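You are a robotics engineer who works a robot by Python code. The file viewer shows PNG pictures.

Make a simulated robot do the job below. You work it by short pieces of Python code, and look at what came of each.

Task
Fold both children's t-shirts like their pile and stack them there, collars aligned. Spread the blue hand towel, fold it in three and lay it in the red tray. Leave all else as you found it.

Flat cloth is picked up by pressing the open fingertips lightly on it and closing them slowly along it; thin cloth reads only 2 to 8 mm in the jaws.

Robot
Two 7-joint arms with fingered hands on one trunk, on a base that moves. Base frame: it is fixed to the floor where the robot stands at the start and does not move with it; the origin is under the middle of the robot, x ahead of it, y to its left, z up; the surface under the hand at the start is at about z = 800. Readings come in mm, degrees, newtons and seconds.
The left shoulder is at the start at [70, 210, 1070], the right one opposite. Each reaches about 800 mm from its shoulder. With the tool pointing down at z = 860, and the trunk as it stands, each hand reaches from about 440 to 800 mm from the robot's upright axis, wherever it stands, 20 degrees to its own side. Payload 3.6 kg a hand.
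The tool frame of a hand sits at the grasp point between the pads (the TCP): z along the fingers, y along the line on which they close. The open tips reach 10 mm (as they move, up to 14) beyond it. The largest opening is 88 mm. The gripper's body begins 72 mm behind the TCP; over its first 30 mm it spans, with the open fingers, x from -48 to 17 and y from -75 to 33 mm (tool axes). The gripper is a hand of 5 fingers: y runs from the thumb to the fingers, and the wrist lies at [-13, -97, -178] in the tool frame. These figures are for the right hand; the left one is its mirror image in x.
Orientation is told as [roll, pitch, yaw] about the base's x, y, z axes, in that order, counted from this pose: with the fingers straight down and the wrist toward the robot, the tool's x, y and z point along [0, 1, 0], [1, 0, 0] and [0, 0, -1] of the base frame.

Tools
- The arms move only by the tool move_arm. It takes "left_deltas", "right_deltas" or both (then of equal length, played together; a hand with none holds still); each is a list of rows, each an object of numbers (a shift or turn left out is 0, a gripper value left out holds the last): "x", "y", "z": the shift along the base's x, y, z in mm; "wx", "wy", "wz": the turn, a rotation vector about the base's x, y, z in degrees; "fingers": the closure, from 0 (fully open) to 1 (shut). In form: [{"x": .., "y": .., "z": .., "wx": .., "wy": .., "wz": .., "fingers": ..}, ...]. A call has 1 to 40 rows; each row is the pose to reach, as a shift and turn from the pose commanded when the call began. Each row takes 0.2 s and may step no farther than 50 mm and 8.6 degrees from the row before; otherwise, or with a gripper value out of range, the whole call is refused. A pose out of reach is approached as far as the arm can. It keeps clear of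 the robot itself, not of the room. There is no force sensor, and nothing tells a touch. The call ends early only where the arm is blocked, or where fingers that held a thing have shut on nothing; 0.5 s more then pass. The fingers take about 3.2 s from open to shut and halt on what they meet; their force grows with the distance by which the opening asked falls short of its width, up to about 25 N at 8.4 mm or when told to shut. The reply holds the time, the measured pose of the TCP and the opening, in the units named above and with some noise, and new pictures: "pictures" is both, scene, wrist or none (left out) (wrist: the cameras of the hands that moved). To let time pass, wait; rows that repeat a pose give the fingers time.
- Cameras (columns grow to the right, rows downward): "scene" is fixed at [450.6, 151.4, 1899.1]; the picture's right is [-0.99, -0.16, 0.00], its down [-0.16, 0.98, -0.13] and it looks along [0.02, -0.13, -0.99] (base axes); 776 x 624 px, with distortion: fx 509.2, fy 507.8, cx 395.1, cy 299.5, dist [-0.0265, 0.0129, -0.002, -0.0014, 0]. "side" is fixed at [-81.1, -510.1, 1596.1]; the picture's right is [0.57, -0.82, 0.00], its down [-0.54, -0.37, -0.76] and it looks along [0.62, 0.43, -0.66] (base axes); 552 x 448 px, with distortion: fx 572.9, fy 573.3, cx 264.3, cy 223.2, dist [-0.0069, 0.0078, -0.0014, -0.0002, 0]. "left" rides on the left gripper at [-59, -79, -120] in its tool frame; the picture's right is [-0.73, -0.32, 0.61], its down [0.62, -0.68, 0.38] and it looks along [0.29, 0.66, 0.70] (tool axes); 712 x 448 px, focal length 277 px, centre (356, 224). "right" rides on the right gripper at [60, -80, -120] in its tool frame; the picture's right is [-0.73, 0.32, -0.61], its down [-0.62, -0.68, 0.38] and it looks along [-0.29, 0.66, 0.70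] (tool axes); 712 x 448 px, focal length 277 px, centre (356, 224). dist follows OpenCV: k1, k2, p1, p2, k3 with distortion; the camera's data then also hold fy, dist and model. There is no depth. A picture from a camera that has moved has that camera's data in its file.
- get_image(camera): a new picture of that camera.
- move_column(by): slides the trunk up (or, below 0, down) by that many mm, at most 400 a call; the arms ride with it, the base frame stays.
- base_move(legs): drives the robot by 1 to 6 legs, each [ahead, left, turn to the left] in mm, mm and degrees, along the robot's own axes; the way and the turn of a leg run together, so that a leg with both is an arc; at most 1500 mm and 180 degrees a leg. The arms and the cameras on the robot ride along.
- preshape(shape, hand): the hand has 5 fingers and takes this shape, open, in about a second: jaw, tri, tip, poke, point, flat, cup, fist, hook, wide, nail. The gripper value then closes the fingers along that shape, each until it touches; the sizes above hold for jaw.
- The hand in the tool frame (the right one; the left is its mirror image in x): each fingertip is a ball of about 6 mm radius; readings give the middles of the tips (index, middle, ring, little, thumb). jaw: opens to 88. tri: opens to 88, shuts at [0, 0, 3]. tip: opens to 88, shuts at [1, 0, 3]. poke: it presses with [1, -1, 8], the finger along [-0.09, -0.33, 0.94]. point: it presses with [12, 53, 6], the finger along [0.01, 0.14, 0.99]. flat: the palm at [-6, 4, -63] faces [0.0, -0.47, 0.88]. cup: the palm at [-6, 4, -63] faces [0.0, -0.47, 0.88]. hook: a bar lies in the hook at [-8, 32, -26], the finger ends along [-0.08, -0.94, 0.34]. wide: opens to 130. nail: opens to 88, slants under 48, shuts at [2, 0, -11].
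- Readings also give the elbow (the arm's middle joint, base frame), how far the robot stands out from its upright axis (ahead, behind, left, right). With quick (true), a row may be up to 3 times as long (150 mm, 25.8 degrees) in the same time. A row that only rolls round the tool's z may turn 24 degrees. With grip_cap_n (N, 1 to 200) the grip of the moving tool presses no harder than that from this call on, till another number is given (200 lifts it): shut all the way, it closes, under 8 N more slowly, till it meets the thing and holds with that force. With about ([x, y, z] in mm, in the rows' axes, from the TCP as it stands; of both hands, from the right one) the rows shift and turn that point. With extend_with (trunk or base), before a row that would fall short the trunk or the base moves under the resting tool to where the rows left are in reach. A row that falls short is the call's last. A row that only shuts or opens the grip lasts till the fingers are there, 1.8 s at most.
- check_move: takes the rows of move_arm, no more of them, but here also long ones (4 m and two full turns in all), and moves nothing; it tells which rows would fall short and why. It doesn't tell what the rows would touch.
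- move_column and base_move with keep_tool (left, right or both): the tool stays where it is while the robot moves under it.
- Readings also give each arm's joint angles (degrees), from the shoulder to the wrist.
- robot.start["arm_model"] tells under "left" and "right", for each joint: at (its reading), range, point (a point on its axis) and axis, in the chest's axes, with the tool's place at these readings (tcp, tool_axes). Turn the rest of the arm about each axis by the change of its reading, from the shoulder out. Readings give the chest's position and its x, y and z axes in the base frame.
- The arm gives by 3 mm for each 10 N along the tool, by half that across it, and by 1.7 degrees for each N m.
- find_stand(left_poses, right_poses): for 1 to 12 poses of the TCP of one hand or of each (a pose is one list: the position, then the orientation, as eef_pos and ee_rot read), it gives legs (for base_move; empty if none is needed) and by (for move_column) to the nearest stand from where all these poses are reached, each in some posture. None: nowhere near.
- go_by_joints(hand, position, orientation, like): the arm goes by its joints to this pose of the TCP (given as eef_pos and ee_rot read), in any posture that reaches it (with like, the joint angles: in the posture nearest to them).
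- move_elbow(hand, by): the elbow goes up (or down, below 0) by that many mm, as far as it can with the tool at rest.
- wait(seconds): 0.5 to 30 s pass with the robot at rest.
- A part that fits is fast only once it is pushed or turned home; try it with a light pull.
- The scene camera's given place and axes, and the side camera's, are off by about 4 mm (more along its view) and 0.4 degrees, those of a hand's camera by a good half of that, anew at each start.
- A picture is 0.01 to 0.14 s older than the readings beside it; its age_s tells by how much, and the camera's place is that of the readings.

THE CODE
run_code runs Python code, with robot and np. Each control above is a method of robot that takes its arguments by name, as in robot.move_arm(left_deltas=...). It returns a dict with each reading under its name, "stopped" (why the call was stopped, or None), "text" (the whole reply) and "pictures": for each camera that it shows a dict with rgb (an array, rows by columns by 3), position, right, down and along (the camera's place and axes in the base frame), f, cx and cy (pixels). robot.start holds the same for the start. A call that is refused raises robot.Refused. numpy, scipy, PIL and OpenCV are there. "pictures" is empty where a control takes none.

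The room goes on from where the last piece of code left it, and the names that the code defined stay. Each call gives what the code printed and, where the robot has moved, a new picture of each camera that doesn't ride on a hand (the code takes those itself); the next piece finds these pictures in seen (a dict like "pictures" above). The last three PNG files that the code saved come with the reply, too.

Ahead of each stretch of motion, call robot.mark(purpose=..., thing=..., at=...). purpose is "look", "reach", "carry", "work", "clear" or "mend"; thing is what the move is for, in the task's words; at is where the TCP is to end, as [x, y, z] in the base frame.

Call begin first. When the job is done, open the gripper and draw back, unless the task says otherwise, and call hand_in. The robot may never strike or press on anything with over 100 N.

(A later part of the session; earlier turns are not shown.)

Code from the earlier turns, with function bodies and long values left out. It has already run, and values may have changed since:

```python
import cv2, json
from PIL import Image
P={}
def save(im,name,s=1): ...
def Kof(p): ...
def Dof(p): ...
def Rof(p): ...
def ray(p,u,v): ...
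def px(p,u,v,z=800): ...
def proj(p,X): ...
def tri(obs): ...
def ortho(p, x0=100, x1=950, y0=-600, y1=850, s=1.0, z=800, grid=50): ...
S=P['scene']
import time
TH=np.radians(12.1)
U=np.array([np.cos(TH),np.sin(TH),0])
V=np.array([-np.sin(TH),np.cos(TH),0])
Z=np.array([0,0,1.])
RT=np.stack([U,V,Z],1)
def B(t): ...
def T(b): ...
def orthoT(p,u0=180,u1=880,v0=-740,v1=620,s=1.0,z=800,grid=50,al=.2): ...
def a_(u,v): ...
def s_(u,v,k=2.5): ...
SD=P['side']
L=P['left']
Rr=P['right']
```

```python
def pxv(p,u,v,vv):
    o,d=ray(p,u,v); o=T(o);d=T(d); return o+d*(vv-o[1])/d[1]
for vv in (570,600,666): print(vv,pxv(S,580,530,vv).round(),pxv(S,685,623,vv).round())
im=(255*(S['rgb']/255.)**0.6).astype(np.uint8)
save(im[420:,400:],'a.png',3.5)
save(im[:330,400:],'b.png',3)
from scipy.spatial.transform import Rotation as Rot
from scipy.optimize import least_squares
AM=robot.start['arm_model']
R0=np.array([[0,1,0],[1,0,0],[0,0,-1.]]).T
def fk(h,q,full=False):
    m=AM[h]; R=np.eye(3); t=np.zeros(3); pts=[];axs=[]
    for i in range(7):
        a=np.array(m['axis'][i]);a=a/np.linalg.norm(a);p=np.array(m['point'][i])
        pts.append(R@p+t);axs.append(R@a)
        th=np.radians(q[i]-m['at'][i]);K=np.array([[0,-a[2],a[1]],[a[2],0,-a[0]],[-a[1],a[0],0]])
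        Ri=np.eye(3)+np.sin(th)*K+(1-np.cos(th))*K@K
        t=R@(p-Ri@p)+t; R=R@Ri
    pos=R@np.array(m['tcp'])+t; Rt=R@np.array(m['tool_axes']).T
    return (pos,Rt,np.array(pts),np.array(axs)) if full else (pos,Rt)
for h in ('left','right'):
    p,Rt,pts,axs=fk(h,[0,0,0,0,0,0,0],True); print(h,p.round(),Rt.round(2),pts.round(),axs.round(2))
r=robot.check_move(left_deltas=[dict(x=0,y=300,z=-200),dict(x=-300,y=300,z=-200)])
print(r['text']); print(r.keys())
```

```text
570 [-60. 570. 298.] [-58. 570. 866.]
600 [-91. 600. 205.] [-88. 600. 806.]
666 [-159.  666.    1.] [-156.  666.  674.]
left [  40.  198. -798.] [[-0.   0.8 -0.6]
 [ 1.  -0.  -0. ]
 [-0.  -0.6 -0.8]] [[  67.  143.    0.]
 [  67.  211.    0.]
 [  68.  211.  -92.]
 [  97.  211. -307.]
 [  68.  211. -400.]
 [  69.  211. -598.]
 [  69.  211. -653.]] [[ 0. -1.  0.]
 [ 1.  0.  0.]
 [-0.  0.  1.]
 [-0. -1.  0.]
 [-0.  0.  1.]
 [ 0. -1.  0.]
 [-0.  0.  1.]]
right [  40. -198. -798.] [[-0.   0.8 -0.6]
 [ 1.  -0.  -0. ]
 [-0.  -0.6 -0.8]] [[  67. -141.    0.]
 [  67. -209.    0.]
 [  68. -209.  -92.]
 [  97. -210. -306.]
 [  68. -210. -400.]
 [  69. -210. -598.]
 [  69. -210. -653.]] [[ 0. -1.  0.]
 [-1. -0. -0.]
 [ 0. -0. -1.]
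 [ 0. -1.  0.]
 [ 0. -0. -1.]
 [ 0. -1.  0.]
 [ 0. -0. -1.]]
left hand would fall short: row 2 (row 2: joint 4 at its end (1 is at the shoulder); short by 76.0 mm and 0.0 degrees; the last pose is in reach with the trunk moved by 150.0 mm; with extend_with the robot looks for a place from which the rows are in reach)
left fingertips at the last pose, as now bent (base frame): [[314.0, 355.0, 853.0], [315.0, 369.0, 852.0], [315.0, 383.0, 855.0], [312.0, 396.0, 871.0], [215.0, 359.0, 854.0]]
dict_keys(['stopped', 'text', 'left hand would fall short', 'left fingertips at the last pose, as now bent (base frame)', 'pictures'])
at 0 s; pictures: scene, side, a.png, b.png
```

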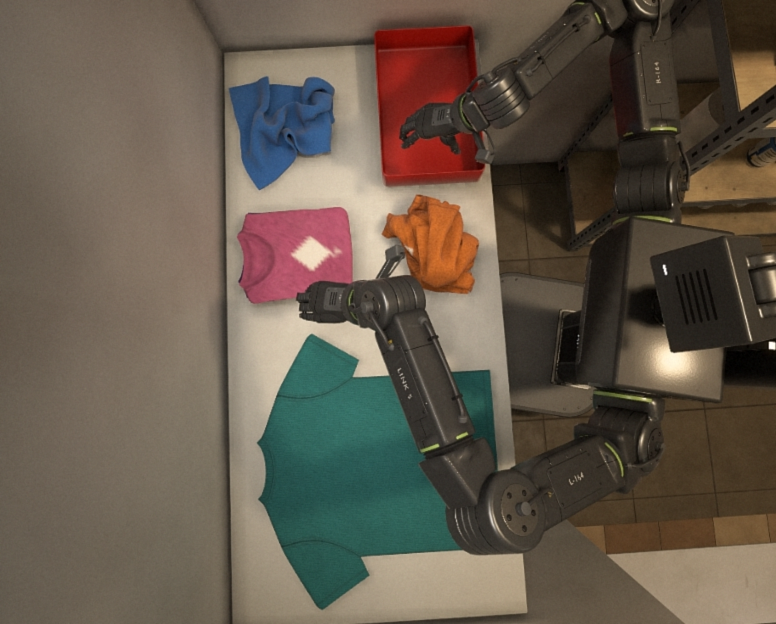

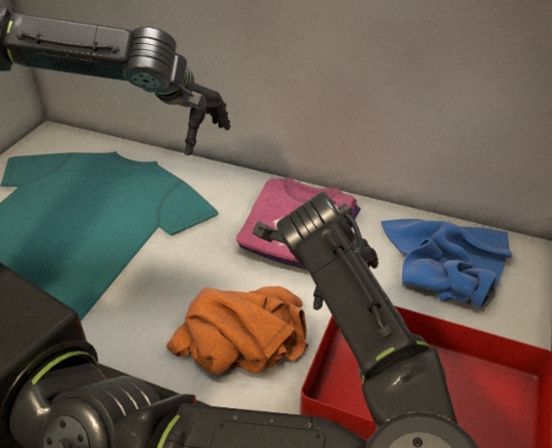

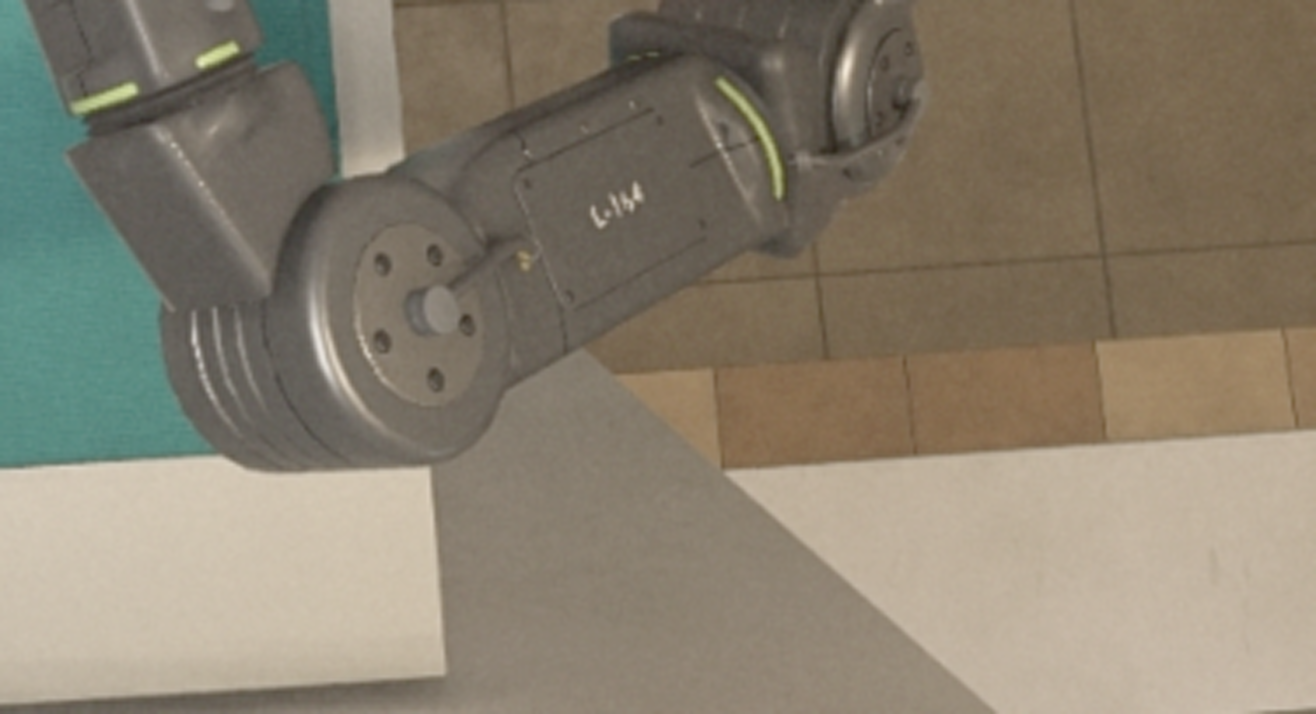

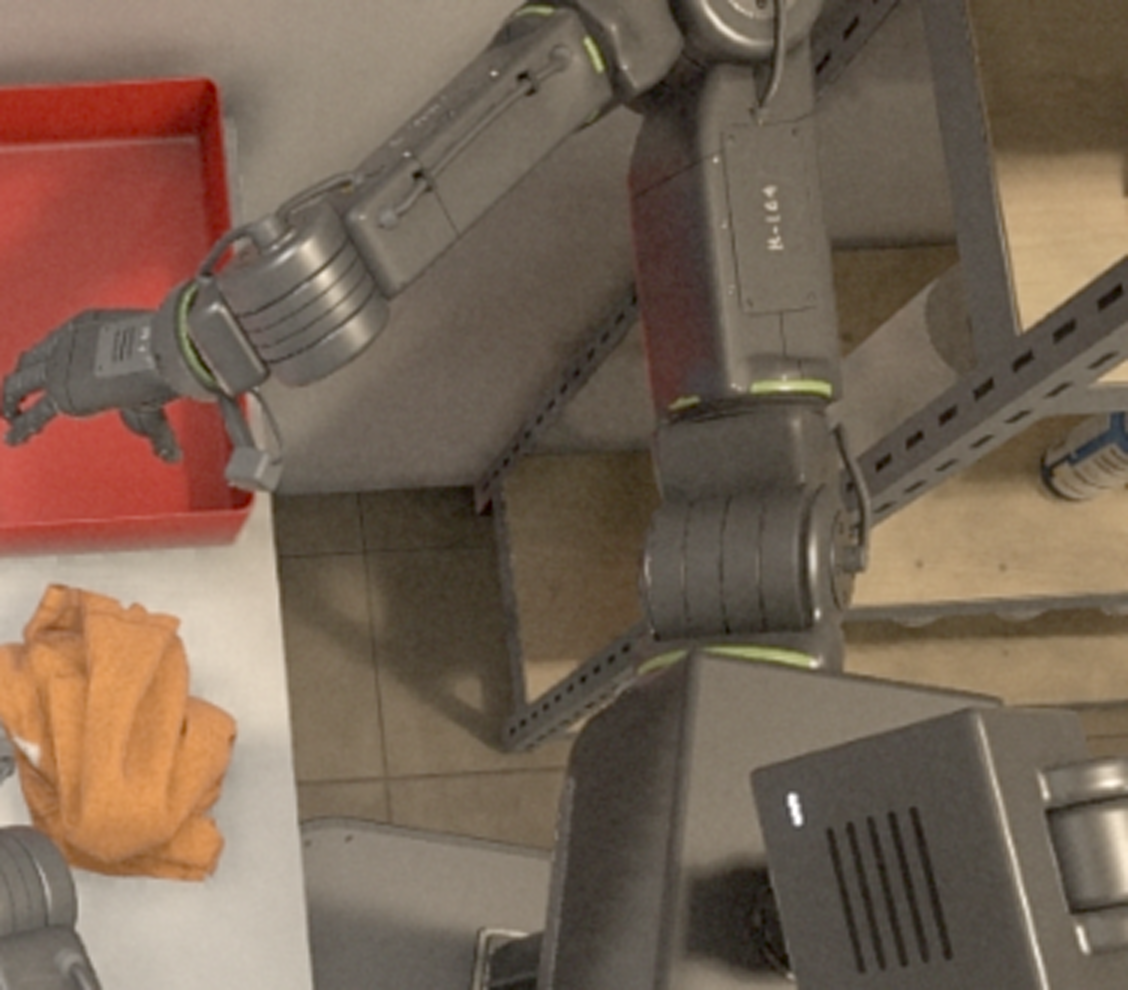

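```python
LIM=np.array(AM['left']['range'])
GE={}
for h in ('left','right'):
    p,Rt,pts,axs=fk(h,[0]*7,True)
    GE[h]=dict(S=pts[1],E=pts[3],W=pts[5],Rt=Rt,wt=Rt.T@(pts[5]-p),s=1 if h=='left' else -1)
PS=np.radians(np.arange(-180,180,6.))
def ik_all(h,p,R,ps=PS):
    g=GE[h];s=g['s'];W=p+R@g['wt'];d=W-g['S'];D=np.linalg.norm(d)
    a=g['E']-g['S'];b=g['W']-g['E'];a=a*[1,0,1];b=b*[1,0,1];la,lb=np.linalg.norm(a),np.linalg.norm(b)
    c=(D*D-la*la-lb*lb)/(2*la*lb)
    if abs(c)>1: return None
    off=np.arccos(a@b/la/lb); q4=np.arccos(c)+off
    R4=Rot.from_euler('y',-q4).as_matrix(); w=a+R4@b; w/=np.linalg.norm(w)
    e=a-(a@w)*w; e/=np.linalg.norm(e); F0=np.stack([w,e,np.cross(w,e)],1)
    n=d/D; up=Z-(Z@n)*n; up/=np.linalg.norm(up); out=np.cross(up,n)*s
    E=np.cos(ps)[:,None]*up+np.sin(ps)[:,None]*out   # psi=0 elbow up, 90 elbow outward
    F=np.stack([np.tile(n,(len(ps),1)),E,np.cross(n,E)],2); R03=F@F0.T
    e1=Rot.from_matrix(R03).as_euler('YXZ',degrees=True)
    R47=np.transpose(R03@R4,(0,2,1))@(R@g['Rt'].T); e2=Rot.from_matrix(R47).as_euler('ZYZ',degrees=True)
    wr=lambda x:(x+180)%360-180
    Q=[];EL=[];PP=[]
    for A in (e1,np.stack([e1[:,0]+180,180-e1[:,1],e1[:,2]+180],1)):
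        for Bb in (e2,np.stack([e2[:,0]+180,-e2[:,1],e2[:,2]+180],1)):
            Q.append(np.stack([wr(-A[:,0]-52)+52,wr(s*A[:,1]-62)+62,wr(s*A[:,2]),np.full(len(ps),np.degrees(q4)),wr(s*Bb[:,0]),-Bb[:,1],wr(s*Bb[:,2])],1));EL.append(g['S']+R03@a);PP.append(np.degrees(ps))
    Q=np.concatenate(Q);EL=np.concatenate(EL);PP=np.concatenate(PP)
    m=np.minimum(Q-LIM[:,0],LIM[:,1]-Q).min(1)
    return Q,EL,W,m,PP
import warnings; warnings.filterwarnings('ignore')
for h in GE:
    p,R=fk(h,AM[h]['at']); Q,EL,W,m,PP=ik_all(h,p,R); i=np.argmin(np.abs(Q-AM[h]['at']).sum(1)); print(h,Q[i].round(),PP[i],m[i], 'best',Q[m.argmax()].round(),PP[m.argmax()],m.max())
    cost=(((Q-LIM.mean(1))/(LIM[:,1]-LIM[:,0]))**2).sum(1); cost[m<0]=9; print('  mid',Q[cost.argmin()].round(),PP[cost.argmin()])
def Rz(a): return Rot.from_euler('z',a,degrees=True).as_matrix()
def ori(yaw,pitch=0,roll=0):
    # table frame; pitch>0 tips the fingers toward tool y (forward)
    return Rz(yaw)@Rot.from_euler('y',-pitch,degrees=True).as_matrix()@Rot.from_euler('x',roll,degrees=True).as_matrix()@R0
def segd(a0,a1,b0,b1,n=7):
    t=np.linspace(0,1,n)[:,None]
    A=a0[...,None,:]*(1-t)+a1[...,None,:]*t; Bq=b0[...,None,:]*(1-t)+b1[...,None,:]*t
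    return np.linalg.norm(A[...,:,None,:]-Bq[...,None,:,:],axis=-1).min((-1,-2))
def arm_opts(h,st,p,R,mm=4,neg6=True):
    u0,v0,hd,zc=st; Rb=Rz(hd); o=np.array([u0,v0,zc])
    r=ik_all(h,Rb.T@(np.array(p,float)-o),Rb.T@R)
    if r is None: return None
    Q,EL,W,m,PP=r; ok=(m>mm)
    if neg6: ok&=(Q[:,5]<0)
    if not ok.any(): return None
    Q,EL,m,PP=Q[ok],EL[ok],m[ok],PP[ok]
    t=np.linspace(0,1,6)[:,None]; A=EL[:,None,:]*(1-t)+W*t
    dd=np.maximum(np.abs(A-[0,0,-150])-[125,150,450],0); tc=np.linalg.norm(dd,axis=2).min(1)-55
    ELw=EL@Rb.T+o; Ww=Rb@W+o
    wall=np.minimum(570-ELw[:,1],ELw[:,1]+710)-70; tab=ELw[:,2]-900
    ok=(tc>0)&(tab>0)
    if not ok.any(): return None
    return dict(Q=Q[ok],E=ELw[ok],W=Ww,S=Rb@GE[h]['S']+o,m=m[ok],wall=wall[ok],psi=PP[ok],p=np.array(p,float))
def pair_score(st,pl,Rl,pr,Rr_,det=False):
    a=arm_opts('left',st,pl,Rl)
    if a is None: return -99
    b=arm_opts('right',st,pr,Rr_)
    if b is None: return -99
    El=a['E'][:,None,:];Er=b['E'][None,:,:]
    d=np.minimum(segd(El,a['W'],Er,b['W'])-105,np.minimum(segd(El,a['W'],b['S'],Er),segd(a['S'],El,Er,b['W']))-115)
    d=np.minimum(d,np.minimum(segd(El,a['W'],b['W'],b['p']),segd(a['W'],a['p'],Er,b['W']))-95)
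    sc=np.minimum(np.minimum(np.minimum(a['m'],a['wall']/4)[:,None],np.minimum(b['m'],b['wall']/4)[None,:]),d/3)
    i,j=np.unravel_index(sc.argmax(),sc.shape)
    if det: print(' L',a['Q'][i].round(),a['E'][i].round(),'psi',a['psi'].min().round(),a['psi'][i].round(),a['psi'].max().round(),'| R',b['Q'][j].round(),b['E'][j].round(),'psi',b['psi'].min().round(),b['psi'][j].round(),b['psi'].max().round(),'d',d[i,j].round())
    return sc.max()
import itertools
def fold_poses(side):
    if side=='R': return [((290,80,810),(635,-10,810)),((290,155,890),(635,155,970)),((290,235,820),(635,325,820))]
    return [((290,420,810),(635,510,810)),((290,346,890),(635,346,970)),((290,268,820),(635,180,820))]
t0=time.time()
for side in 'RL':
  res=[]
  for near in ('left','right'):
    for yn,yf in itertools.product((90,-90),(90,-90)):
      if side=='L' and yf==-90: continue
      for st in itertools.product((-100,-30,40),(0,80,160,240),(-30,-15,0,15,30,45),(1120,1220,1320)):
        sc=99
        for n,f in fold_poses(side):
            sc=min(sc,pair_score(st,n,ori(yn),f,ori(yf)) if near=='left' else pair_score(st,f,ori(yf),n,ori(yn)))
            if sc<0: break
        if sc>0: res.append((round(sc,1),near,yn,yf,st))
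  res.sort(reverse=True); print(side,len(res),time.time()-t0)
  for r in res[:14]: print(r)
```

```text
left [ 130.   24. -114.   94.   91.  -68.   69.] 59.99999999999999 13.497733328376825 best [ 138.   20. -125.   94.  100.  -59.   68.] 48.00000000000001 21.720951751137576
  mid [116.  28. -95.  94.  80. -81.  68.] 78.0
right [ 140.   73. -125.  130.   78.  -70.   58.] 84.0 10.732360168148148 best [ -9. 130.  13. 130.  87. -43.  63.] 54.0 13.697700516569483
  mid [-11. 125.  18. 130.  85. -48.  62.] 59.99999999999999
R 34 1.5182838439941406
(np.float64(17.9), 'left', -90, 90, (-30, 0, 45, 1120))
(np.float64(14.8), 'left', -90, 90, (40, 80, 45, 1320))
(np.float64(14.0), 'left', -90, 90, (40, 0, 45, 1220))
(np.float64(13.7), 'right', 90, -90, (40, 80, -15, 1220))
(np.float64(12.7), 'left', -90, 90, (40, 0, 45, 1120))
(np.float64(12.3), 'right', 90, -90, (40, 160, -30, 1320))
(np.float64(12.1), 'right', 90, -90, (40, 160, -30, 1120))
(np.float64(11.5), 'left', -90, 90, (-30, 80, 45, 1220))
(np.float64(9.6), 'right', 90, -90, (40, 80, -30, 1220))
(np.float64(9.5), 'left', -90, 90, (40, 160, 45, 1320))
(np.float64(8.6), 'right', 90, -90, (40, 80, -30, 1320))
(np.float64(8.2), 'left', -90, 90, (-30, 80, 45, 1120))
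(np.float64(7.7), 'right', 90, -90, (40, 240, -30, 1120))
(np.float64(7.6), 'left', -90, 90, (40, 160, 30, 1320))
L 0 2.1226260662078857
at 0 s; pictures: none, as the robot has not moved
```

```python
def best_yaw_sets(side):
    if side=='R': return [((290,80,810),(620,5,810)),((290,155,890),(620,155,960)),((290,235,820),(620,310,820))]
    return [((290,420,810),(620,497,810)),((290,346,890),(620,346,960)),((290,268,820),(620,192,820))]
t0=time.time()
PS=np.radians(np.arange(-180,180,6.))
for side in 'RL':
  res=[]
  FP=best_yaw_sets(side)
  for near in ('left','right'):
    far='right' if near=='left' else 'left'
    for st in itertools.product((-120,-60,0,50),(0,80,160,240),(-45,-30,-15,0,15,30,45),(1070,1170,1270)):
        # yaws feasible over the whole path, each arm alone
        def oky(h,k,ys):
            out=[]
            for y in ys:
                good=True
                for P_ in FP:
                    a=arm_opts(h,st,P_[k],ori(y),mm=6)
                    if a is None or a['wall'].max()<25: good=False;break
                if good: out.append(y)
            return out
        yf=oky(far,1,(90,70,50,30,-90,-70,-50) if side=='R' else (90,70,50,30))
        if not yf: continue
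        yn=oky(near,0,(90,70,50,30,-90,-70,-50,-30))
        for a in yn:
            for b in yf:
                sc=min(pair_score(st,n,ori(a),f,ori(b)) if near=='left' else pair_score(st,f,ori(b),n,ori(a)) for n,f in FP)
                if sc>5: res.append((round(float(sc)-(180-abs(a)-abs(b))*.15,1),round(float(sc),1),near,a,b,st))
  res.sort(reverse=True); print(side,len(res),time.time()-t0)
  for r in res[:25]: print(r)
  globals()['res'+side]=res
dR={};dL={}
for r in resR: dR.setdefault(r[5],r)
for r in resL: dL.setdefault(r[5],r)
com=sorted([(min(dR[s][0],dL[s][0]),dR[s],dL[s]) for s in dR if s in dL],reverse=True)
for c in com[:10]: print(c)
```

```text
R 1005 24.024786472320557
(19.0, 19.0, 'left', -90, 90, (-60, 0, 45, 1070))
(17.8, 20.8, 'left', -90, 70, (0, 0, 45, 1270))
(17.0, 17.0, 'left', -90, 90, (50, 0, 45, 1270))
(16.1, 22.1, 'left', -70, 70, (0, 0, 45, 1270))
(16.0, 19.0, 'left', -90, 70, (-60, 0, 45, 1070))
(15.6, 18.6, 'left', -70, 90, (50, 0, 45, 1270))
(15.6, 15.6, 'left', -90, 90, (0, 0, 45, 1170))
(15.5, 18.5, 'right', 90, -70, (0, 80, -15, 1270))
(15.1, 18.1, 'right', 90, -70, (50, 0, 0, 1270))
(15.1, 15.1, 'right', 90, -90, (0, 80, -15, 1170))
(15.0, 18.0, 'left', -90, 70, (-60, 0, 45, 1170))
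(14.8, 20.8, 'left', -50, 90, (50, 0, 45, 1270))
(14.8, 20.8, 'left', -90, 50, (0, 0, 45, 1270))
(14.5, 17.5, 'right', 90, -70, (0, 0, 0, 1170))
(14.4, 17.4, 'right', 90, -70, (50, 80, 0, 1270))
(14.4, 17.4, 'right', 90, -70, (50, 0, 0, 1170))
(14.4, 14.4, 'right', 90, -90, (50, 80, -15, 1270))
(14.3, 20.3, 'right', 70, -70, (0, 80, -15, 1270))
(14.1, 23.1, 'left', -50, 70, (0, 0, 45, 1270))
(14.0, 17.0, 'left', -90, 70, (50, 0, 45, 1270))
(13.9, 13.9, 'left', -90, 90, (0, 0, 45, 1070))
(13.8, 19.8, 'right', 90, -50, (50, 80, 0, 1270))
(13.8, 16.8, 'left', -70, 90, (-60, 0, 45, 1070))
(13.1, 22.1, 'left', -70, 50, (0, 0, 45, 1270))
(13.1, 19.1, 'left', -70, 70, (-60, 0, 45, 1170))
L 44 26.87569832801819
(4.1, 10.1, 'right', 90, 50, (50, 80, 15, 1270))
(2.8, 11.8, 'right', 90, 30, (0, 80, 15, 1170))
(2.2, 8.2, 'right', 90, 50, (-60, 240, -15, 1170))
(2.1, 8.1, 'right', 90, 50, (50, 160, 0, 1270))
(1.4, 7.4, 'right', 90, 50, (0, 240, -15, 1270))
(1.3, 10.3, 'right', 90, 30, (50, 80, 15, 1270))
(0.9, 6.9, 'right', 90, 50, (50, 80, 15, 1170))
(0.5, 6.5, 'right', 90, 50, (0, 80, 15, 1070))
(0.2, 6.2, 'right', 90, 50, (50, 240, -30, 1270))
(0.1, 9.1, 'right', 70, 50, (50, 80, 15, 1270))
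(-0.0, 9.0, 'right', 90, 30, (-60, 160, 0, 1170))
(-0.2, 11.8, 'right', 70, 30, (0, 80, 15, 1170))
(-0.2, 11.8, 'right', 70, 30, (-60, 160, 0, 1170))
(-0.2, 8.8, 'right', 90, 30, (0, 160, 0, 1270))
(-0.8, 8.2, 'right', 70, 50, (-60, 240, -15, 1170))
(-0.9, 8.1, 'right', 70, 50, (50, 160, 0, 1270))
(-0.9, 8.1, 'right', 70, 50, (0, 80, 15, 1070))
(-1.3, 7.7, 'right', 90, 30, (50, 80, 15, 1170))
(-1.6, 7.4, 'right', 70, 50, (0, 240, -15, 1270))
(-1.9, 7.1, 'right', 90, 30, (-60, 160, 0, 1070))
(-2.1, 6.9, 'left', 50, 70, (0, 80, 45, 1070))
(-2.3, 6.7, 'right', 90, 30, (0, 80, 15, 1070))
(-2.3, 6.7, 'right', 70, 50, (50, 80, 15, 1170))
(-2.8, 6.2, 'right', 90, 30, (50, 240, -30, 1270))
(-2.9, 9.1, 'right', 70, 30, (50, 80, 15, 1270))
(2.0, (2.0, 8.0, 'left', -70, 70, (50, 80, 15, 1270)), (4.1, 10.1, 'right', 90, 50, (50, 80, 15, 1270)))
(0.2, (6.3, 6.3, 'right', 90, -90, (50, 240, -30, 1270)), (0.2, 6.2, 'right', 90, 50, (50, 240, -30, 1270)))
(-0.6, (-0.6, 8.4, 'left', -70, 50, (50, 160, 0, 1270)), (2.1, 8.1, 'right', 90, 50, (50, 160, 0, 1270)))
(-2.1, (5.7, 11.7, 'left', -50, 90, (0, 80, 45, 1070)), (-2.1, 6.9, 'left', 50, 70, (0, 80, 45, 1070)))
at 0 s; pictures: none, as the robot has not moved
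```

```python
im=(255*(L['rgb']/255.)**0.6).astype(np.uint8)
save(im[330:,130:330],'a.png',5)
im=(255*(SD['rgb']/255.)**0.6).astype(np.uint8)
save(im[:200,:150],'b.png',5)
_ik=ik_all
def ik_all(h,p,R,ps=PS):
    r=_ik(h,p,R,ps)
    if r is None: return None
    Q,EL,W,m,PP=r
    return Q,EL,W,np.minimum(m,(Q[:,3]-11)*.6),PP
rng=np.random.default_rng(0)
def optimize(f,x0,sig,n=1500):
    x=np.array(x0,float);fx=f(x);sig=np.array(sig,float)
    for i in range(n):
        k=1.0*(1-i/n)+.08
        y=x+rng.normal(size=len(x))*sig*k*(rng.random(len(x))<.5);fy=f(y)
        if fy>fx: x,fx=y,fy
    return x,fx
def fL(x,det=False):
    st=x[:4]; FP=best_yaw_sets('L')
    if st[0]>60 or st[3]>1400: return -999
    o=[(ori(x[4]),ori(x[5])),(ori((x[4]+x[6])/2,x[8]/2),ori((x[5]+x[7])/2,x[9]/2,x[10]/2)),(ori(x[6],x[8]),ori(x[7],x[9],x[10]))]
    sc=min(pair_score(st,f,of,n,on,det) for (n,f),(on,of) in zip(FP,o))
    return min(sc,18)-.08*(abs(x[4]+x[6]-180)+abs(x[5]+x[7]-180))-.03*abs(x[4]-90)-.03*abs(x[5]-90)-.05*(abs(x[8]-15)+abs(x[9]-10)+abs(x[10]))
def fR(x,det=False):
    st=x[:4]; FP=best_yaw_sets('R')
    if st[0]>60 or st[3]>1400: return -999
    o=[(ori(x[4]),ori(x[5])),(ori((x[4]+x[6])/2,x[8]/2),ori((x[5]+x[7])/2,x[9]/2,x[10]/2)),(ori(x[6],x[8]),ori(x[7],x[9],x[10]))]
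    sc=min(pair_score(st,f,of,n,on,det) for (n,f),(on,of) in zip(FP,o))
    return min(sc,18)-.08*(abs(x[4]+x[6]-180)+abs(x[5]+x[7]+180))-.03*abs(x[4]-90)-.03*abs(x[5]+90)-.05*(abs(x[8]+10)+abs(x[9]-10)+abs(x[10]))
sg=[30,40,8,40,10,10,10,10,8,8,8]
for x0 in ([50,80,15,1220,90,50,90,40,0,0,0],[0,200,-10,1170,90,50,90,40,0,0,0]):
    x,f=optimize(fL,x0,sg,1200); print('L',x.round(),f); fL(x,True)
x,f=optimize(fR,[50,80,0,1220,90,-70,90,-70,0,0,0],sg,1200); print('R',x.round(),f); fR(x,True)
```

```text
L [  50.   90.   20. 1181.   89.   73.   90.   21.   18.    5.    0.] 9.27239608649877
 L [  83.    6. -129.   40.   75.  -62.  104.] [ 321.  423. 1124.] psi -180.0 54.0 174.0 | R [  64.   -5. -102.   90.   41.  -51.   40.] [ 420.   62. 1045.] psi 60.0 102.0 168.0 d 54.0
 L [ 109.    4. -130.   78.   76.  -64.  106.] [ 317.  415. 1266.] psi 36.0 48.0 66.0 | R [ 105.   -4. -128.  119.   17.  -36.  103.] [ 451.   61. 1244.] psi 30.0 54.0 144.0 d 96.0
 L [  78.   -5. -113.   68.   40.  -63.   97.] [ 334.  364. 1109.] psi 42.0 78.0 174.0 | R [  77.   20. -129.  126.  -12.  -43.   90.] [ 482.  -64. 1100.] psi 60.0 78.0 150.0 d 75.0
L [  51.  169.    7. 1277.   83.   89.   97.   88.   33.  -33.   -6.] 8.98548011596004
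 L [  71.    8. -129.   33.   78.  -68.  125.] [ 371.  440. 1158.] psi -168.0 54.0 84.0 | R [  59.   -9. -118.   85.   29.  -39.   51.] [ 382.   73. 1112.] psi 72.0 96.0 156.0 d 106.0
 L [ 100.    8. -134.   69.  100.  -68.  139.] [ 392.  447. 1310.] psi 42.0 48.0 60.0 | R [  80.    4. -132.  114.  -13.  -34.   95.] [ 440.    7. 1202.] psi 54.0 72.0 156.0 d 196.0
 L [  68.   -8. -113.   34.   86.  -61.  134.] [ 373.  349. 1157.] psi 48.0 78.0 144.0 | R [  58.   26. -129.  102.  -99.  -22.  145.] [ 388. -117. 1111.] psi 66.0 78.0 162.0 d 189.0
R [ 4.800e+01  8.300e+01 -1.100e+01  1.268e+03  9.400e+01 -8.600e+01
  8.600e+01 -9.400e+01 -9.000e+00  1.000e+00 -1.000e+00] 17.170663543382624
 L [  69.   11. -113.   44.  137.  -34.  -71.] [ 436.  258. 1147.] psi -180.0 72.0 174.0 | R [  67.   21. -124.  112.   45.  -26.    6.] [ 319. -268. 1136.] psi 60.0 84.0 162.0 d 202.0
 L [  93.   42. -120.   79.  138.  -42.  -70.] [ 428.  417. 1266.] psi -42.0 66.0 120.0 | R [  86.   -0. -126.  117.   44.  -33.   41.] [ 378. -166. 1227.] psi 42.0 72.0 138.0 d 202.0
 L [  65.   44. -104.   45.  145.  -59. -108.] [ 400.  427. 1160.] psi 54.0 66.0 114.0 | R [  46.   -4. -103.   93.   41.  -58.    9.] [ 295. -124. 1053.] psi 78.0 120.0 156.0 d 162.0
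at 0 s; pictures: a.png, b.png
```

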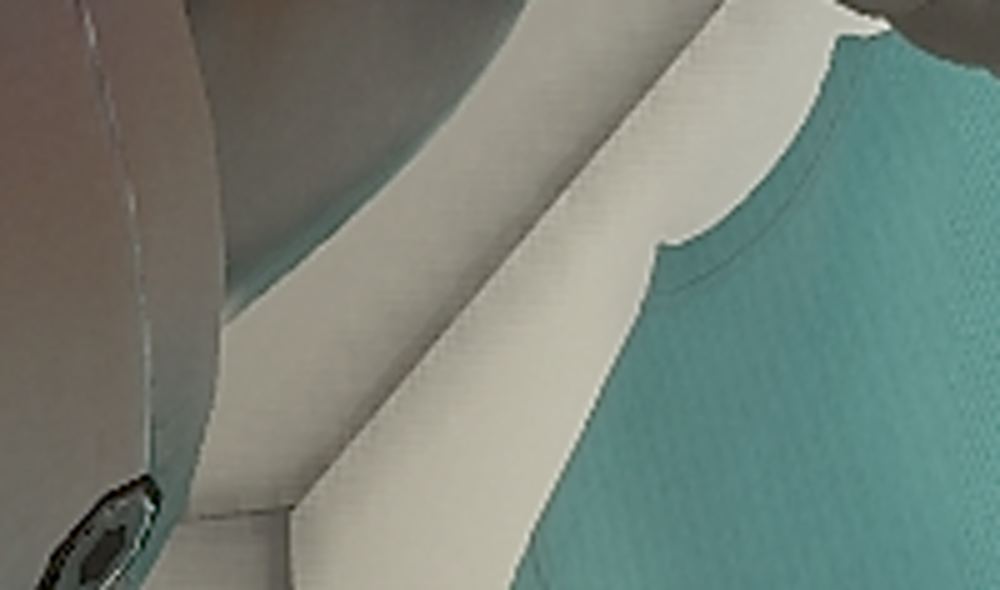

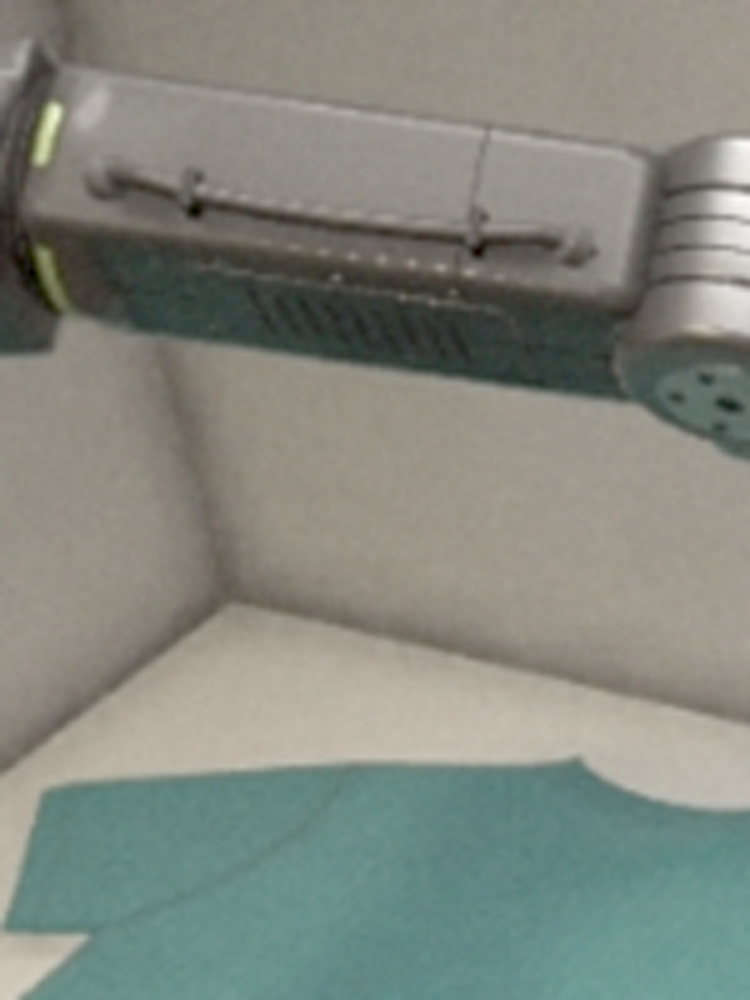

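```python
from scipy.interpolate import PchipInterpolator
ST={}; CMD={}
def eul(R):  # table-frame rotation -> yaw,pitch,roll of ori()
    y,p,r=Rot.from_matrix(R@R0.T).as_euler('ZYX',degrees=True); return np.array([y,-p,r])
def meas(h,r=None):
    r=r or ST['r']; R=Rot.from_euler('xyz',r[h+'_ee_rot'],degrees=True).as_matrix()@R0
    return np.r_[T(r[h+'_eef_pos']),eul(RT.T@R)]
def stand(r=None):
    r=r or ST['r']; x,y,hd=r['robot x, y, heading']; t=T([x,y,0]); return np.array([t[0],t[1],hd-12.1,r['chest position'][2]])
def sync(hs=('left','right')):
    for h in hs:
        m=meas(h)
        if h in CMD: m[3]=CMD[h][3]+(m[3]-CMD[h][3]+180)%360-180
        CMD[h]=np.r_[m,CMD[h][6] if h in CMD else 0]
def show(r=None):
    r=r or ST['r']
    print('t',r['time'],'stopped',r['stopped'],'stand',stand(r).round(1))
    for h in ('left','right'):
        m=meas(h,r); print(' ',h,m.round(1),'err',(m[:3]-CMD[h][:3]).round(1),'gap',r[h+'_finger_gap'],'q',np.round(r[h+'_joint angles']).astype(int),'elb',T(r[h+'_elbow']).round())
def plan(left=None,right=None,v=40,w=7.5,ns=None,ease=True):
    W={h:np.array([CMD[h]]+[list(p) for p in ps],float) for h,ps in (('left',left),('right',right)) if ps is not None}
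    k=len(next(iter(W.values())))-1; vs=np.broadcast_to(v,(k,))
    d=np.zeros(k)
    for h,A in W.items():
        for i in range(k):
            ang=np.degrees(Rot.from_matrix(ori(*A[i+1,3:6])@ori(*A[i,3:6]).T).magnitude()); ang=max(ang,abs(A[i+1,3]-A[i,3]))
            d[i]=max(d[i],np.linalg.norm(A[i+1,:3]-A[i,:3])/vs[i],ang/w,abs(A[i+1,6]-A[i,6])/.0625,.3)
    if ns is not None: d=np.array(ns,float)
    tt=np.r_[0,np.cumsum(d)]; N=int(np.ceil(tt[-1]-1e-6))+(1 if ease else 0)
    while True:
        s=np.arange(1,N+1)/N
        if ease and N>3:
            ww=np.ones(N);ww[0]=ww[-1]=.5; s=np.cumsum(ww)/ww.sum()
        out={h:PchipInterpolator(tt,A,axis=0)(s*tt[-1]) for h,A in W.items()}; ok=True
        for h,X in out.items():
            Y=np.vstack([W[h][0],X]); Rs=Rot.from_matrix([ori(*y[3:6]) for y in Y])
            if np.linalg.norm(np.diff(Y[:,:3],axis=0),axis=1).max()>LMAX[0] or np.degrees((Rs[1:]*Rs[:-1].inv()).magnitude()).max()>LMAX[1]: ok=False
        if ok: return out
        N+=1
LMAX=[49,8.3]
def rows_of(X,c):
    out=[]
    for x in X:
        dp=B(x[:3]-c[:3]); rv=RT@Rot.from_matrix(ori(*x[3:6])@ori(*c[3:6]).T).as_rotvec(degrees=True)
        out.append(dict(x=float(dp[0]),y=float(dp[1]),z=float(dp[2]),wx=float(rv[0]),wy=float(rv[1]),wz=float(rv[2]),fingers=float(np.clip(x[6],0,1))))
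    return out
def chk(pl):
    r=robot.check_move(**{h+'_deltas':rows_of(X[:40],CMD[h]) for h,X in pl.items()})
    t='\n'.join(l for l in r['text'].split('\n') if 'fingertips' not in l); print('check:',len(next(iter(pl.values()))),'rows;',t); return 'fall short: row' not in t
def run(pl,quiet=False,**kw):
    n=len(next(iter(pl.values()))); i=0
    while i<n:
        j=min(n,i+40)
        r=robot.move_arm(**{h+'_deltas':rows_of(X[i:j],CMD[h]) for h,X in pl.items()},**kw); ST['r']=r
        for h,X in pl.items(): CMD[h]=X[j-1].copy()
        bad=r['stopped'] or any('short' in k for k in r.keys())
        if bad:
            print(r['text']); show(); sync(tuple(pl)); raise RuntimeError('stopped')
        i=j
    if not quiet: show()
    return r
def go(left=None,right=None,v=40,w=7.5,ns=None,ease=True,**kw): return run(plan(left,right,v,w,ns,ease),**kw)
def mark(p,thing,t): robot.mark(purpose=p,thing=thing,at=[float(x) for x in B(t[:3])])
def base_to(u,v,hd,**kw):
    s=stand(); d=Rz(s[2]).T@np.array([u-s[0],v-s[1],0]); a=hd-s[2]
    if abs(a)>.01:
        hh=np.radians(a)/2; d=Rz(-a/2)@d*hh/np.sin(hh)
    r=robot.base_move(legs=[[float(d[0]),float(d[1]),float(a)]],**kw); ST['r']=r; sync(); show(); return r
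def column(by,**kw):
    r=robot.move_column(by=float(by),**kw); ST['r']=r; sync(); show(); return r
def pic(c): return robot.get_image(camera=c)['pictures'][c]
ST['r']=robot.start; sync(); show()
mark('reach','teal t-shirt',(285,90,810))
column(185)
r=base_to(40,85,stand()[2])
print(r['text'])
```

```text
t 0.0 stopped None stand [  -1.5   -2.7  -11.8 1069.7]
  left [ 5.6550e+02 -6.1400e+01  1.0542e+03 -1.1900e+01 -1.0000e-01 -0.0000e+00] err [0. 0. 0.] gap 87.8 q [ 131   24 -114   94   92  -67   69] elb [ 358.  241. 1250.]
  right [ 3.853e+02 -3.546e+02  9.846e+02 -1.190e+01 -1.000e-01 -0.000e+00] err [0. 0. 0.] gap 87.8 q [ 140   72 -125  130   78  -70   59] elb [  50. -517. 1148.]
t 2.9 stopped None stand [  -1.5   -2.7  -11.8 1254.3]
  left [ 5.6540e+02 -6.1700e+01  1.2383e+03 -1.1900e+01 -2.0000e-01  1.0000e-01] err [0. 0. 0.] gap 87.8 q [ 131   24 -115   94   92  -67   69] elb [ 357.  242. 1435.]
  right [ 3.8560e+02 -3.5500e+02  1.1688e+03 -1.1900e+01 -2.0000e-01  0.0000e+00] err [0. 0. 0.] gap 87.8 q [ 140   72 -126  130   78  -70   58] elb [  50. -518. 1332.]
t 4.9 stopped None stand [  42.3   91.8  -12.2 1254.3]
  left [ 6.0640e+02  2.5700e+01  1.2392e+03 -1.1900e+01 -1.0000e-01  2.0000e-01] err [0. 0. 0.] gap 87.8 q [ 131   24 -115   94   92  -67   69] elb [ 399.  330. 1435.]
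  right [ 4.2680e+02 -2.6780e+02  1.1693e+03 -1.1900e+01 -1.0000e-01  1.0000e-01] err [0. 0. 0.] gap 87.8 q [ 140   72 -126  130   78  -70   58] elb [  91. -430. 1332.]
time: 4.9
left_eef_pos: [587.5, 152.2, 1239.2]
left_ee_rot: [0.2, 0.1, 0.2]
left_finger_gap: 87.8
left_shape: jaw
left_fingertips: [[-4.6, 48.2, 1.6], [8.9, 49.5, 3.0], [22.4, 49.5, 0.0], [35.7, 48.6, -15.8], [-0.1, -50.1, 1.5]]
left_joint angles: [130.7, 24.0, -114.6, 94.1, 91.9, -66.9, 69.1]
left_elbow: [321.0, 405.9, 1435.0]
right_eef_pos: [473.5, -172.4, 1169.3]
right_ee_rot: [0.1, 0.1, 0.2]
right_finger_gap: 87.8
right_shape: jaw
right_fingertips: [[5.1, 49.4, 1.2], [-8.9, 50.5, 2.6], [-23.0, 50.0, 0.3], [-35.8, 48.4, -15.5], [-0.2, -50.6, 1.3]]
right_joint angles: [140.4, 72.5, -125.5, 130.3, 78.1, -70.1, 58.5]
right_elbow: [179.0, -401.0, 1332.0]
trunk travel left (down, up): [-790.0, 150.0]
robot x, y, heading: [22.1, 98.6, -0.1]
stands out: [630.0, 270.0, 380.0, 570.0]
chest position: [25.1, 92.6, 1254.3]
chest axes: [[1.0, 0.0006, -0.0022], [-0.0006, 1.0, 0.0019], [0.0022, -0.0019, 1.0]]
at 5 s; pictures: scene, side
```

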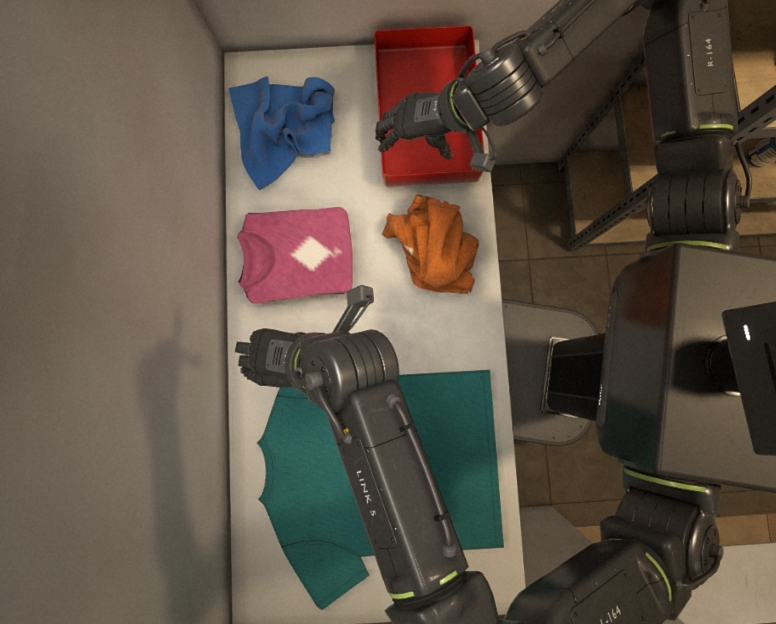

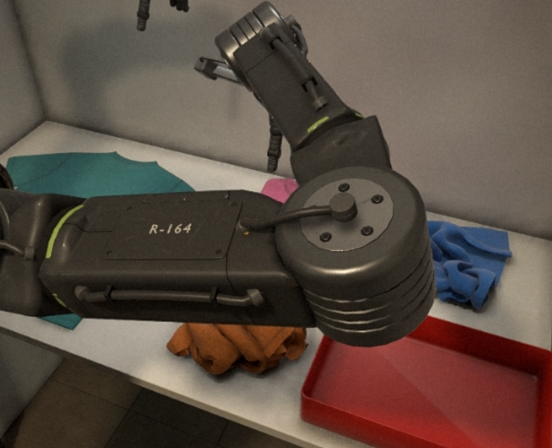

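```python
np.set_printoptions(suppress=True,linewidth=200)
print('wall foot',T(px(seen['scene'],549,506,0)).round())
PL0=dict(left=pic('left'),right=pic('right'))
pl=plan(left=[(620,22,1030,-50,0,0,.25),(628,19,850,-88,0,0,.48)],right=[(345,-60,1000,42,0,0,.3),(286,93,850,90,0,0,.6)])
if chk(pl):
    mark('reach','teal t-shirt',(286,93,850))
    r=run(pl,pictures='wrist'); print(r['left_fingertips'],r['right_fingertips'])
    PL1=r['pictures']; save(PL1['left']['rgb'],'a.png',1.5); save(PL1['right']['rgb'],'b.png',1.5)
```

```text
wall foot [-55. 577.   0.]
check: 15 rows; right hand would fall short: row 4, 5, 6, 7, 8, 9, 10, 11, 12, 13 (row 4: joint 4 at its end (1 is at the shoulder); short by 7.0 mm and 1.0 degrees; another posture of the arm reaches the last pose; with extend_with the robot looks for a place from which the rows are in reach)
at 5 s; pictures: scene, side
```

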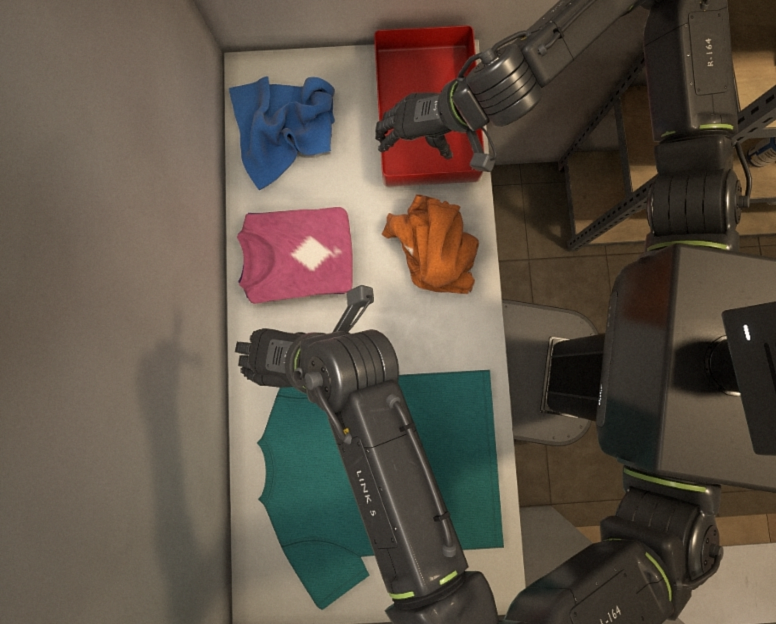

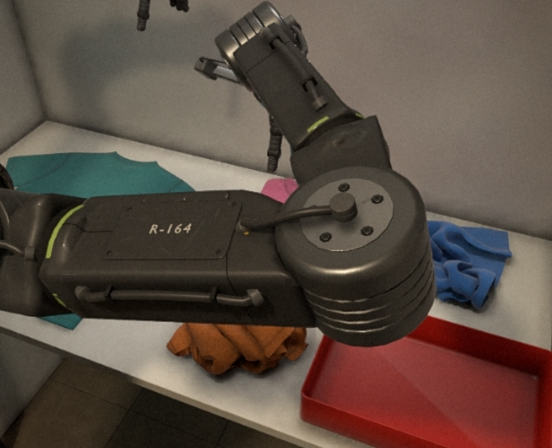

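```python
pl=plan(left=[(620,22,1030,-50,0,0,.25),(628,19,850,-88,0,0,.48)],right=[(410,-70,985,42,0,0,.3),(286,93,850,90,0,0,.6)])
if chk(pl):
    mark('reach','teal t-shirt',(286,93,850))
    r=run(pl,pictures='wrist'); print(r['left_fingertips'],r['right_fingertips'])
    PL1=r['pictures']; save(PL1['left']['rgb'],'a.png',1.5); save(PL1['right']['rgb'],'b.png',1.5)
```

```text
check: 15 rows; every row is in reach
t 9.1 stopped None stand [  42.3   91.8  -12.2 1255. ]
  left [628.7  21.5 849.5 -87.9  -0.   -0.3] err [ 0.7  2.5 -0.5] gap 46.2 q [ 69  21 -98  56 116 -42 -59] elb [ 442.  304. 1147.]
  right [285.6  95.1 851.   89.7  -0.1   0.1] err [-0.4  2.1  1. ] gap 35.4 q [  80   14 -130  121   34  -28   34] elb [ 344. -246. 1184.]
[[-4.5, 29.8, 3.5], [9.2, 29.2, 4.0], [22.7, 30.0, 0.0], [36.5, 31.2, -10.1], [0.1, -28.8, 3.2]] [[4.5, 23.0, 3.4], [-8.7, 23.3, 2.9], [-23.0, 24.0, -0.3], [-36.1, 25.8, -9.8], [-0.7, -24.1, 2.0]]
at 9 s; pictures: scene, side, a.png, b.png
```

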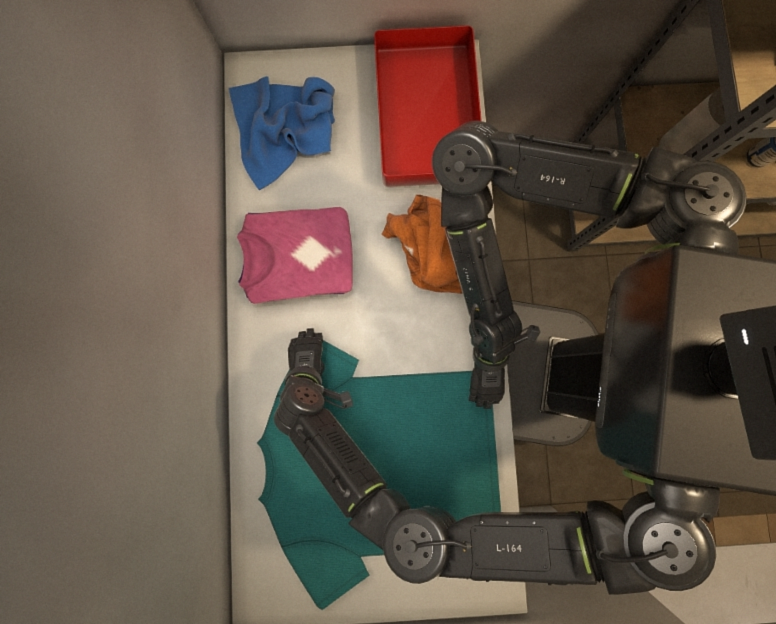

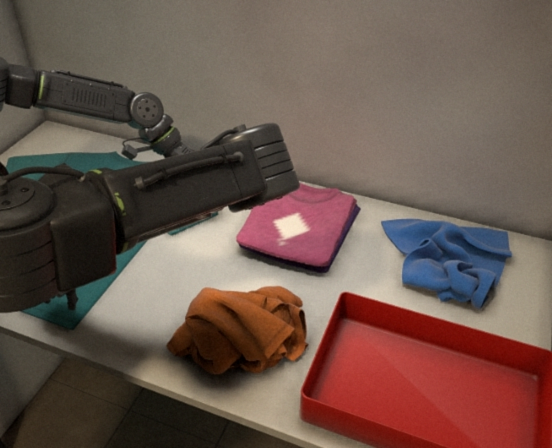

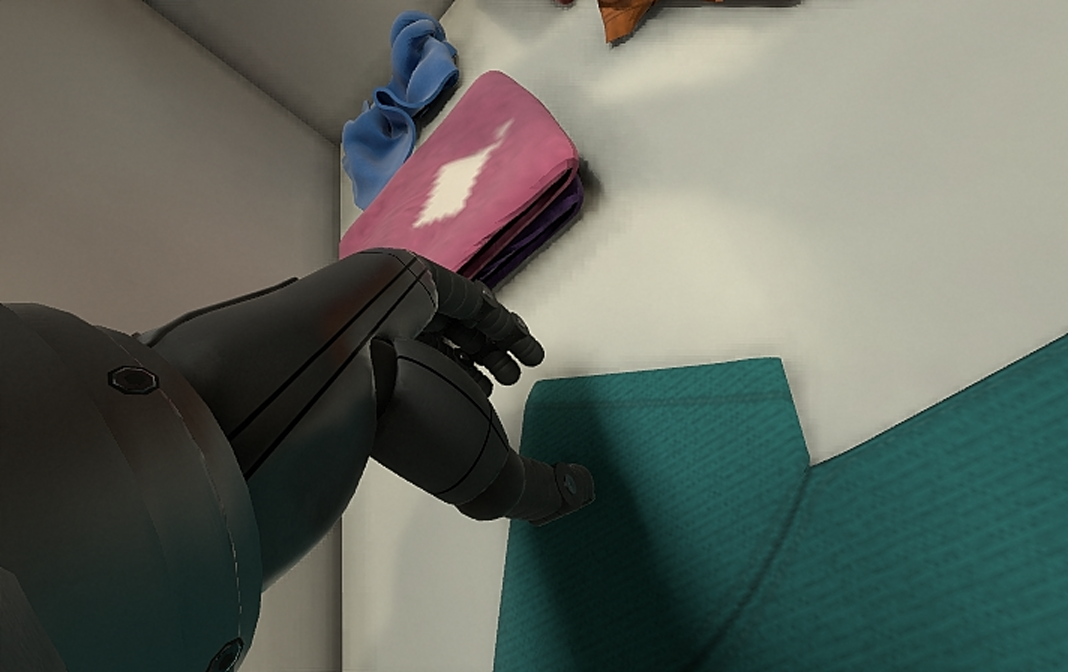

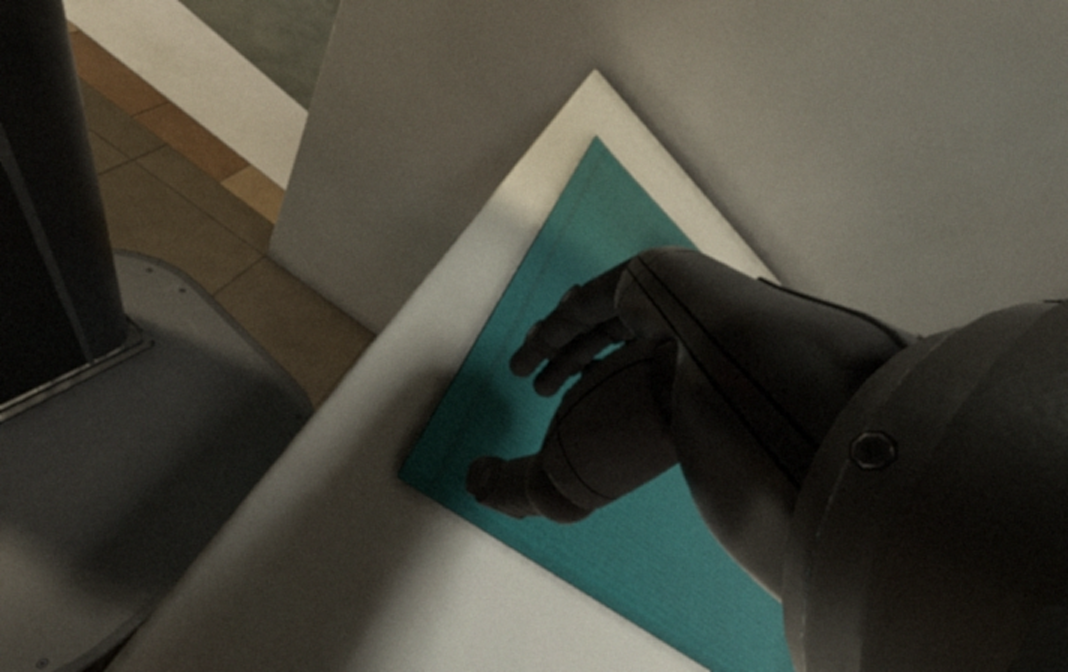

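```python
l1,r1=PL1['left'],PL1['right']
for n,a,b,c in (('cuffLow',(779,358),(659,591),a_(398,901)),('armpit',(809,466),(618,600),a_(382,943)),('tip',(538,380),(631,445),a_(280,834))):
    X,e=tri([(l1,*s_(*a,1.5)),(L,*s_(*b,1.5))]); X2,e2=tri([(l1,*s_(*a,1.5)),(S,*c)]); print(n,T(X).round(1),e,T(X2).round(1),e2,T(px(l1,*s_(*a,1.5),802)).round(1))
X,e=tri([(r1,*s_(398,475,1.5)),(S,*a_(725,925))]);print('hemR',T(X).round(1),e,T(px(r1,*s_(398,475,1.5),802)).round(1))
X,e=tri([(r1,*s_(596,136,1.5)),(S,503,546.5)]);print('hemL',T(X).round(1),e)
X,e=tri([(r1,*s_(596,69,1.5)),(S,*a_(819,1531))]);print('table corner',T(X).round(1),e)
save(orthoT(r1,220,420,0,200,4,z=802,grid=20),'a.png');save(orthoT(l1,520,720,-80,120,4,z=802,grid=20),'b.png')
```

```text
cuffLow [551.8  33.  808. ] [0.3, 0.3] [550.2  31.5 803.1] [1.6, 1.6] [551.6  30.4 802. ]
armpit [567.3  67.5 807.4] [0.0, 0.0] [565.8  66.6 799.3] [1.7, 1.7] [567.4  66.4 802. ]
tip [649.4 -27.4 806.5] [2.7, 2.7] [648.4 -30.5 801.5] [0.4, 0.4] [648.6 -30.  802. ]
hemR [269.3  68.4 800.2] [1.2, 1.2] [268.2  68.8 802. ]
hemL [267.8 431.6 800.4] [1.2, 1.2]
table corner [227.5 563.4 797.9] [0.9, 0.9]
at 9 s; pictures: a.png, b.png
```

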